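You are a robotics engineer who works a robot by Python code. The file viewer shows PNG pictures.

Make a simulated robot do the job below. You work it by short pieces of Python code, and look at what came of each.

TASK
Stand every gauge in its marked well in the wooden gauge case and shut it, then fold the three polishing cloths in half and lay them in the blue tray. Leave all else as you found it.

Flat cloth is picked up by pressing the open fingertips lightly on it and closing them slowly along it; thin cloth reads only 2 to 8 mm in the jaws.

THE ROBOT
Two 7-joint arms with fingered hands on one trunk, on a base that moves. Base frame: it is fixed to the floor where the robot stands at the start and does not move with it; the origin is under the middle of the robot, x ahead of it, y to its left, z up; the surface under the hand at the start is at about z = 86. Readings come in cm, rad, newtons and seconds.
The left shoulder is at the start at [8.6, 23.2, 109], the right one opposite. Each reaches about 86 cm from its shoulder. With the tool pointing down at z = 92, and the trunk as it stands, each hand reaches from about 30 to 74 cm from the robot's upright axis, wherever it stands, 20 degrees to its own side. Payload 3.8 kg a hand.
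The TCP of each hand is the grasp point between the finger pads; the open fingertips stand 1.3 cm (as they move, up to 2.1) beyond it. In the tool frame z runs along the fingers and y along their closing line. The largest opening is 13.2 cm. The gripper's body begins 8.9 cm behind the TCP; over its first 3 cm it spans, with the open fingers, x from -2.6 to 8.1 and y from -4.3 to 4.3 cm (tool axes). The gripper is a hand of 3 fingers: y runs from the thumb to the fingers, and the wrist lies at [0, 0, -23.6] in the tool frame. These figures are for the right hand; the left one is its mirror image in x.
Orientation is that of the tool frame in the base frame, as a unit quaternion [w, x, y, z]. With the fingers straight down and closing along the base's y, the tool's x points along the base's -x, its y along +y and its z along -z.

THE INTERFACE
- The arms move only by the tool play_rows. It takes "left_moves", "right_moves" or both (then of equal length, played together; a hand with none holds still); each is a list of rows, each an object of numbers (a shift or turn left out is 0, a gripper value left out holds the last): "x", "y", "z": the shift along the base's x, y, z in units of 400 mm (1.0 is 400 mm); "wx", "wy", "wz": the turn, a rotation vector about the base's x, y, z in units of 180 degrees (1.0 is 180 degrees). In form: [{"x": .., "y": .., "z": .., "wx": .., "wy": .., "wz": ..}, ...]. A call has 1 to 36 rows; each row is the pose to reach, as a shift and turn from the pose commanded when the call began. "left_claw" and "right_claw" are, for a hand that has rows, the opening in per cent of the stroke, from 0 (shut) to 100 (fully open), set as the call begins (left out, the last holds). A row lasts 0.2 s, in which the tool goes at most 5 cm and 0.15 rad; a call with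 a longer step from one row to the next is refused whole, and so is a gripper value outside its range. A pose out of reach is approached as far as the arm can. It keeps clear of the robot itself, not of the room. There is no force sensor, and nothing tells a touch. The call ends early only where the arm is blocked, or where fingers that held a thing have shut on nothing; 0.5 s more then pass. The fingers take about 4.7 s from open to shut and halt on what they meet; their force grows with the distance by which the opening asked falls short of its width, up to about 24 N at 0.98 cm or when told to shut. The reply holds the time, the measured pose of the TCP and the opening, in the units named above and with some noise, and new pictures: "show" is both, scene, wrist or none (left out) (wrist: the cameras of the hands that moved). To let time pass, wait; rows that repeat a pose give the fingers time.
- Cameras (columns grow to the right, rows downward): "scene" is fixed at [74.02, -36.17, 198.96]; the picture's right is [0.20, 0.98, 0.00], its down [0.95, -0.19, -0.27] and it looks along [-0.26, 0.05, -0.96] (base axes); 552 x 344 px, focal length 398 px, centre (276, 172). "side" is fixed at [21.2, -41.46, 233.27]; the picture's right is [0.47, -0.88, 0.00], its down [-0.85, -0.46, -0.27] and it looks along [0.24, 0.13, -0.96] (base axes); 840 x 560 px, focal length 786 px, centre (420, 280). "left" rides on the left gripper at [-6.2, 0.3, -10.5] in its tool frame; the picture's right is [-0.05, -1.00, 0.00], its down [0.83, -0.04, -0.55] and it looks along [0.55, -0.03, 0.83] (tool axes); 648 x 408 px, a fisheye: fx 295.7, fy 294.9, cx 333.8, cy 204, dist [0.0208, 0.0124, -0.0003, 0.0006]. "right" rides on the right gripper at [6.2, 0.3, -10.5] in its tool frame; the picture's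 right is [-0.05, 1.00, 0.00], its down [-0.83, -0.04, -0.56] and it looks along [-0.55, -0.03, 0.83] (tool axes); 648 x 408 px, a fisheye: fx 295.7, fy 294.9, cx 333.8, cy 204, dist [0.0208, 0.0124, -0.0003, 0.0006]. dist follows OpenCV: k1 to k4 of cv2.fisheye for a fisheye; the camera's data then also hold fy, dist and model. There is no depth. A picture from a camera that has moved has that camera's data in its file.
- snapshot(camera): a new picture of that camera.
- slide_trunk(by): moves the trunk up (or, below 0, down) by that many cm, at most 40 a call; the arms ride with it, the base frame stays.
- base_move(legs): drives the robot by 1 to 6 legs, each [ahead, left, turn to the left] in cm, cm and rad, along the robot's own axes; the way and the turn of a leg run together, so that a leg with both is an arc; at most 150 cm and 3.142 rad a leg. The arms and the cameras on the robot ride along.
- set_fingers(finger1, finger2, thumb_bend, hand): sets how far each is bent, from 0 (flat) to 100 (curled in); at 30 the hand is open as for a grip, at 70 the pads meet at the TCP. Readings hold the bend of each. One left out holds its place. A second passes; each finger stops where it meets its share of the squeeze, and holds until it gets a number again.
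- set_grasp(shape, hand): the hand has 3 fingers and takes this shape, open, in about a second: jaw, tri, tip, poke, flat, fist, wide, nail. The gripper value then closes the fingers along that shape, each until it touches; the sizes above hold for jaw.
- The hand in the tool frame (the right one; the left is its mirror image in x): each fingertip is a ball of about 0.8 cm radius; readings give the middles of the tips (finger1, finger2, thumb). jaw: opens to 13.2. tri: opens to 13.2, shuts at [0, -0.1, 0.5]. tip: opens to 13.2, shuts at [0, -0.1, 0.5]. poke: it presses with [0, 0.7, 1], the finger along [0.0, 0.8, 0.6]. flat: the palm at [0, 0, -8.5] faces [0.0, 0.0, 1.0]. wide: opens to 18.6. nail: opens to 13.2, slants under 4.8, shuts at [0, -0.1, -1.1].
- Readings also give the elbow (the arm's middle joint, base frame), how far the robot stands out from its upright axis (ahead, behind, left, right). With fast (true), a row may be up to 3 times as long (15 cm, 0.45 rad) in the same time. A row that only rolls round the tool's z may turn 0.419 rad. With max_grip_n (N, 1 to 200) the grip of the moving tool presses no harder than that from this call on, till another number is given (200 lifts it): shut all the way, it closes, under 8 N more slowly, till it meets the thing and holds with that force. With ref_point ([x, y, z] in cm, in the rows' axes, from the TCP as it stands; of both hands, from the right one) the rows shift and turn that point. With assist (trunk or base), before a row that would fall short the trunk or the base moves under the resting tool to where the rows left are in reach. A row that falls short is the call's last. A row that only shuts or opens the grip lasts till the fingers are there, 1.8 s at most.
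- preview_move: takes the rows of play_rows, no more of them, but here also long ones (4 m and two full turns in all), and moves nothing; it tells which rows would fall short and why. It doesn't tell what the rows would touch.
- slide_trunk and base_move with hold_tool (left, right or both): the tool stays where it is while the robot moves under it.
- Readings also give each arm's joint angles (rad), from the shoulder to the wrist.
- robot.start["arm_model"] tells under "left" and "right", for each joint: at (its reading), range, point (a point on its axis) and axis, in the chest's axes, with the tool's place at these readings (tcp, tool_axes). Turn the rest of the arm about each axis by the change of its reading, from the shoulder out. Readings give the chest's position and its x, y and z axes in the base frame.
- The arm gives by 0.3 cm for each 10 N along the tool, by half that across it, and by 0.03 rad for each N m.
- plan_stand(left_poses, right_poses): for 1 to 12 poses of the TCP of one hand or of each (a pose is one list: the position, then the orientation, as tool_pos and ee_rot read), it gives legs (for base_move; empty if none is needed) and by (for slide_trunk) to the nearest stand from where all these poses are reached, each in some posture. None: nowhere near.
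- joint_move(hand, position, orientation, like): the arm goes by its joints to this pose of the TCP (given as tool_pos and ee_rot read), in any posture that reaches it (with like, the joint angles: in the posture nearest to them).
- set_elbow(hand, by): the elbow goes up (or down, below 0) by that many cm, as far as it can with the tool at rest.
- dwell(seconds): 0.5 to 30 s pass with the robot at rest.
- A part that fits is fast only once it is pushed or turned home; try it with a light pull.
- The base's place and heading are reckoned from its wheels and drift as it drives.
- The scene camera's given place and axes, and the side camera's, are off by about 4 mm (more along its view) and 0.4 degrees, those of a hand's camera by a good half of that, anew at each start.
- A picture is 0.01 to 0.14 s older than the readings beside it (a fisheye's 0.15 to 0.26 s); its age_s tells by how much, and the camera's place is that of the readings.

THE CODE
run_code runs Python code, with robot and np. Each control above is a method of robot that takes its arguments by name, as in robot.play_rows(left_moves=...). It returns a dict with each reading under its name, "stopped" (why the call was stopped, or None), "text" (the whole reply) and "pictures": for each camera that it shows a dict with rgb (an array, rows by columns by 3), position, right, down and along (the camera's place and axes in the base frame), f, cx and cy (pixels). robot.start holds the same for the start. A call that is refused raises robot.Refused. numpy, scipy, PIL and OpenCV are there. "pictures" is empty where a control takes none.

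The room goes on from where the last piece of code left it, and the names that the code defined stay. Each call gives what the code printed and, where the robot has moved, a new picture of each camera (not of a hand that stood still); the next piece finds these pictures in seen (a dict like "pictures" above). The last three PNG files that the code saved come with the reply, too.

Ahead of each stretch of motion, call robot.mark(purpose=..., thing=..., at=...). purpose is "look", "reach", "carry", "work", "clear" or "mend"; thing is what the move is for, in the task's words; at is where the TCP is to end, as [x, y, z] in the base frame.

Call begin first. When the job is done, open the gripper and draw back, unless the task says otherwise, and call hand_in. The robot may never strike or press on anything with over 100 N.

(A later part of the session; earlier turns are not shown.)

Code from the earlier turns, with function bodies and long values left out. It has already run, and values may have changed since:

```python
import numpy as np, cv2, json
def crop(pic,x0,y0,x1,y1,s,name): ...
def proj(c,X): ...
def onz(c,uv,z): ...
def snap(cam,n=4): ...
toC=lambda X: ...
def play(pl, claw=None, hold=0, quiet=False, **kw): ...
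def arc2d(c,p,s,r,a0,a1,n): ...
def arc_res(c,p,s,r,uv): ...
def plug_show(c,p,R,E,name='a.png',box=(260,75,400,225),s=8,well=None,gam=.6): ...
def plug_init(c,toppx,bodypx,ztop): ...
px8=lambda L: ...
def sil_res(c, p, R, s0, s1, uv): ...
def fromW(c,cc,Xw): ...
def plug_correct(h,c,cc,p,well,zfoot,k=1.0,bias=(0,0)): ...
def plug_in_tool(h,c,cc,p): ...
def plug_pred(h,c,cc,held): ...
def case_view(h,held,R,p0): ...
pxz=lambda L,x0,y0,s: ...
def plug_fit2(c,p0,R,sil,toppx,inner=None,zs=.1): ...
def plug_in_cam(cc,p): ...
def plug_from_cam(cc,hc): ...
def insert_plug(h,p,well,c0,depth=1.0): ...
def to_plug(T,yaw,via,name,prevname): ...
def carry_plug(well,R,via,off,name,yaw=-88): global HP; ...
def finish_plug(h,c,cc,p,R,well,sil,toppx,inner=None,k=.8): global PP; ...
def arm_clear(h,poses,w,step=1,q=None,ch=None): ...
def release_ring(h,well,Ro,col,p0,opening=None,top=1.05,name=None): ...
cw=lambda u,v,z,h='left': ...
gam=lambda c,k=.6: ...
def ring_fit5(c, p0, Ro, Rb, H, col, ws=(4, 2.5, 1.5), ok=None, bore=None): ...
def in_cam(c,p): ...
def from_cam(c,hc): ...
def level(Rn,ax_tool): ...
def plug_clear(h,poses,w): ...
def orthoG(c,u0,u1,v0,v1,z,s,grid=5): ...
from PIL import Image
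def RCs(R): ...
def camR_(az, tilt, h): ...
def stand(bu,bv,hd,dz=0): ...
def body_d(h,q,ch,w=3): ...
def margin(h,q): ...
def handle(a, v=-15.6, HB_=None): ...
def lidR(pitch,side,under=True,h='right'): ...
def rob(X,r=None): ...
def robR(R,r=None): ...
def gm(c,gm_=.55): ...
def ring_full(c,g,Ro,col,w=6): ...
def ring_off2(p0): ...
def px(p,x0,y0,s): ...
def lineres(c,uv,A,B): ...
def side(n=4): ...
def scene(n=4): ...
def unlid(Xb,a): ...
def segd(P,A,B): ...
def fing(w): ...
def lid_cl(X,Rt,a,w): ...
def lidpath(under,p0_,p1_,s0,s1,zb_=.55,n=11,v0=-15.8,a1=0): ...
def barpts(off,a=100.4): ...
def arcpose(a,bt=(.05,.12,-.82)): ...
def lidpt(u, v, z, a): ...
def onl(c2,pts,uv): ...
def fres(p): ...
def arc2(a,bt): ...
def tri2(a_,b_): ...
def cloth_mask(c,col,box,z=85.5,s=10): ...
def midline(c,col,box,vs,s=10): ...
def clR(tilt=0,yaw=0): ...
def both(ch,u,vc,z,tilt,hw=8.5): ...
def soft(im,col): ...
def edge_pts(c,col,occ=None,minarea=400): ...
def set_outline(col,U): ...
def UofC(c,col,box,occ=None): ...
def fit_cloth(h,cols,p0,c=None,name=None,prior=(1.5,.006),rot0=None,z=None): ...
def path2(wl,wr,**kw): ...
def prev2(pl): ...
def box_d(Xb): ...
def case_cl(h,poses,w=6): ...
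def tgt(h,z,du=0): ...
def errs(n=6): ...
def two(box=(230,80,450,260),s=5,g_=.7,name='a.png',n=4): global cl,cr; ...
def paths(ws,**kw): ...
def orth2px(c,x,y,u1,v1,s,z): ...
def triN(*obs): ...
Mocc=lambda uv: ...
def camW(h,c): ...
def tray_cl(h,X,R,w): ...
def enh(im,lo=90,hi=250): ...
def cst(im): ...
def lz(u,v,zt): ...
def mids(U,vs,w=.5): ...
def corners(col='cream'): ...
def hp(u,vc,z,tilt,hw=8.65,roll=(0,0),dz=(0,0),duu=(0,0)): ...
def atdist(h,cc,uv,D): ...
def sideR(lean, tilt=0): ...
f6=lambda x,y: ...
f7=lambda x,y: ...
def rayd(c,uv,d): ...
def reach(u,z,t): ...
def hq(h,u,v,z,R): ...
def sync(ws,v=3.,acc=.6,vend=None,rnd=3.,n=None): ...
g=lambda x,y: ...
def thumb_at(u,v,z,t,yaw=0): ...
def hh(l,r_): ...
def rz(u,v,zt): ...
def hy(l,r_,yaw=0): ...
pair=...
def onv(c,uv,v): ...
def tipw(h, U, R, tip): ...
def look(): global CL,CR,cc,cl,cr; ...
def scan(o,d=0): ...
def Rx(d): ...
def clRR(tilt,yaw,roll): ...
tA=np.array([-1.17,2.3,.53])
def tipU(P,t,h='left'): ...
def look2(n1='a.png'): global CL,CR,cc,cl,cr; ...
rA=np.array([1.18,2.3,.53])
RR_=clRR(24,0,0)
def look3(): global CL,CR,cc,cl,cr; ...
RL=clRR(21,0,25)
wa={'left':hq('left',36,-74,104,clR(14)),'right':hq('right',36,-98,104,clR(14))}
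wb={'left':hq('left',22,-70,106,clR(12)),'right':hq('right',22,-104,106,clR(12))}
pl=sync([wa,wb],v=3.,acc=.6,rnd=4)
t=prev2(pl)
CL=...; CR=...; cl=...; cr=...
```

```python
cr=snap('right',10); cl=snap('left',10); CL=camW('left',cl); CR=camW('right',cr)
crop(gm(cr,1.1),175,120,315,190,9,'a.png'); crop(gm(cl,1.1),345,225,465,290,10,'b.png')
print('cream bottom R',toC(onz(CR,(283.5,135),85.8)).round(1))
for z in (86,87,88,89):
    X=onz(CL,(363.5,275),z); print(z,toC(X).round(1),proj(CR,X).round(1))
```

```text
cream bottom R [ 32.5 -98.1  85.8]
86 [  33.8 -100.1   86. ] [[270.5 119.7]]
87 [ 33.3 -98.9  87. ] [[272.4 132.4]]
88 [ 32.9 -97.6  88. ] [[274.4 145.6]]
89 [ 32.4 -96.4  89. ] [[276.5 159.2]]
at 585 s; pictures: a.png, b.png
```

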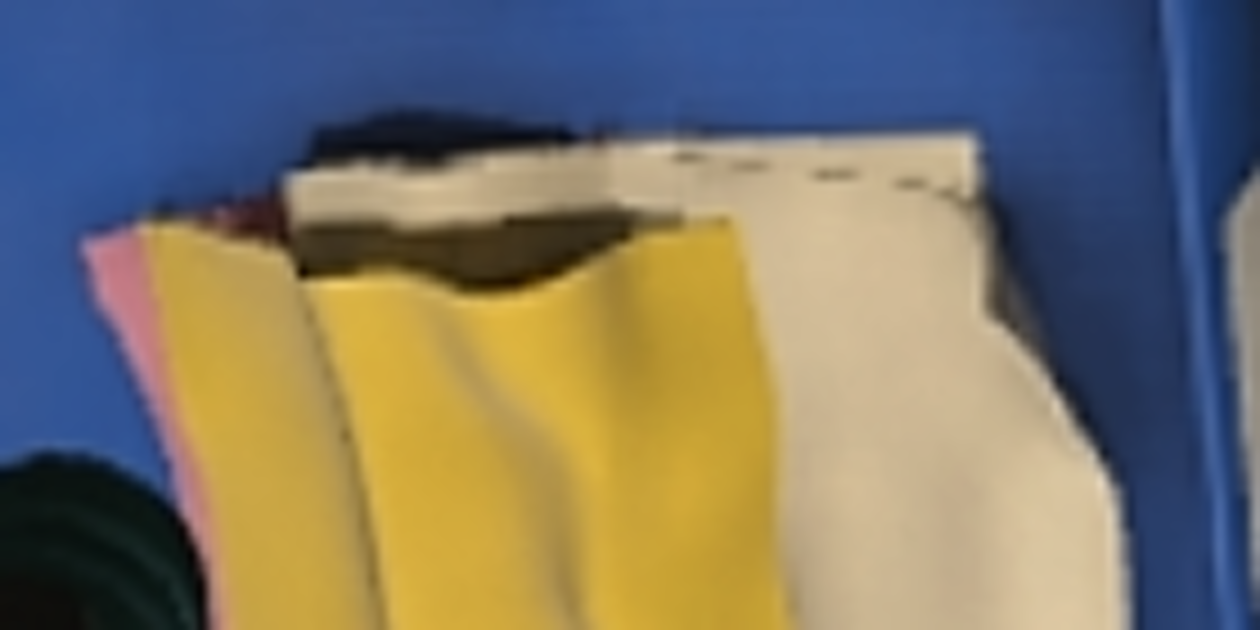

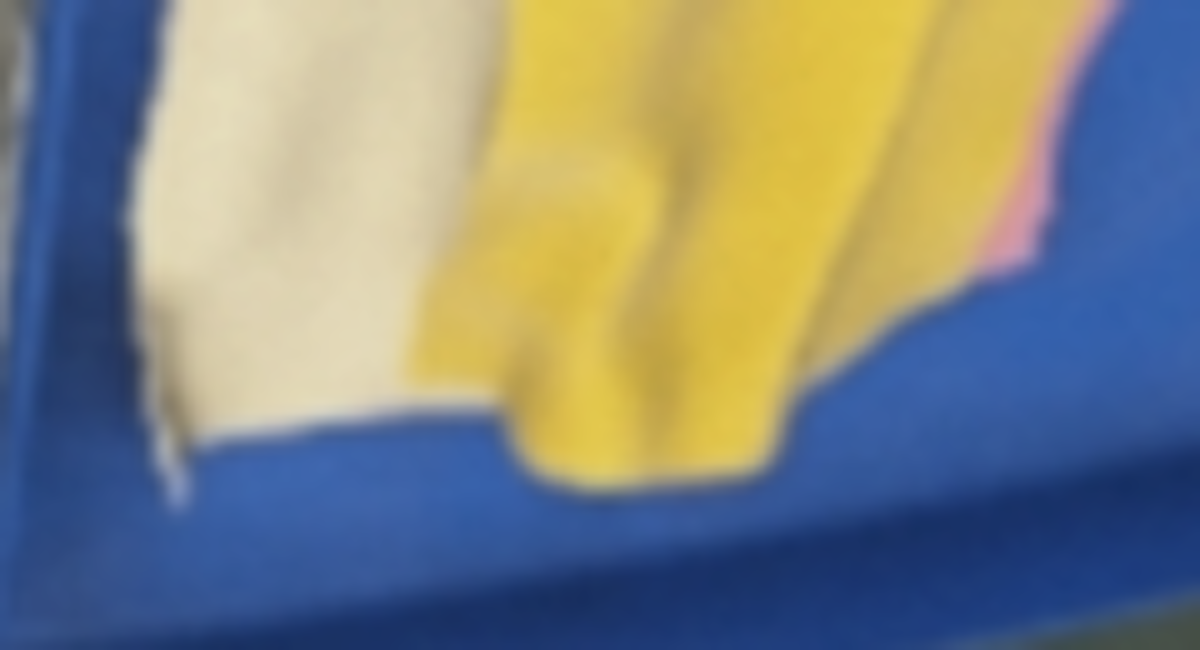

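Request:
hand_in()

```text
Handed in.
```

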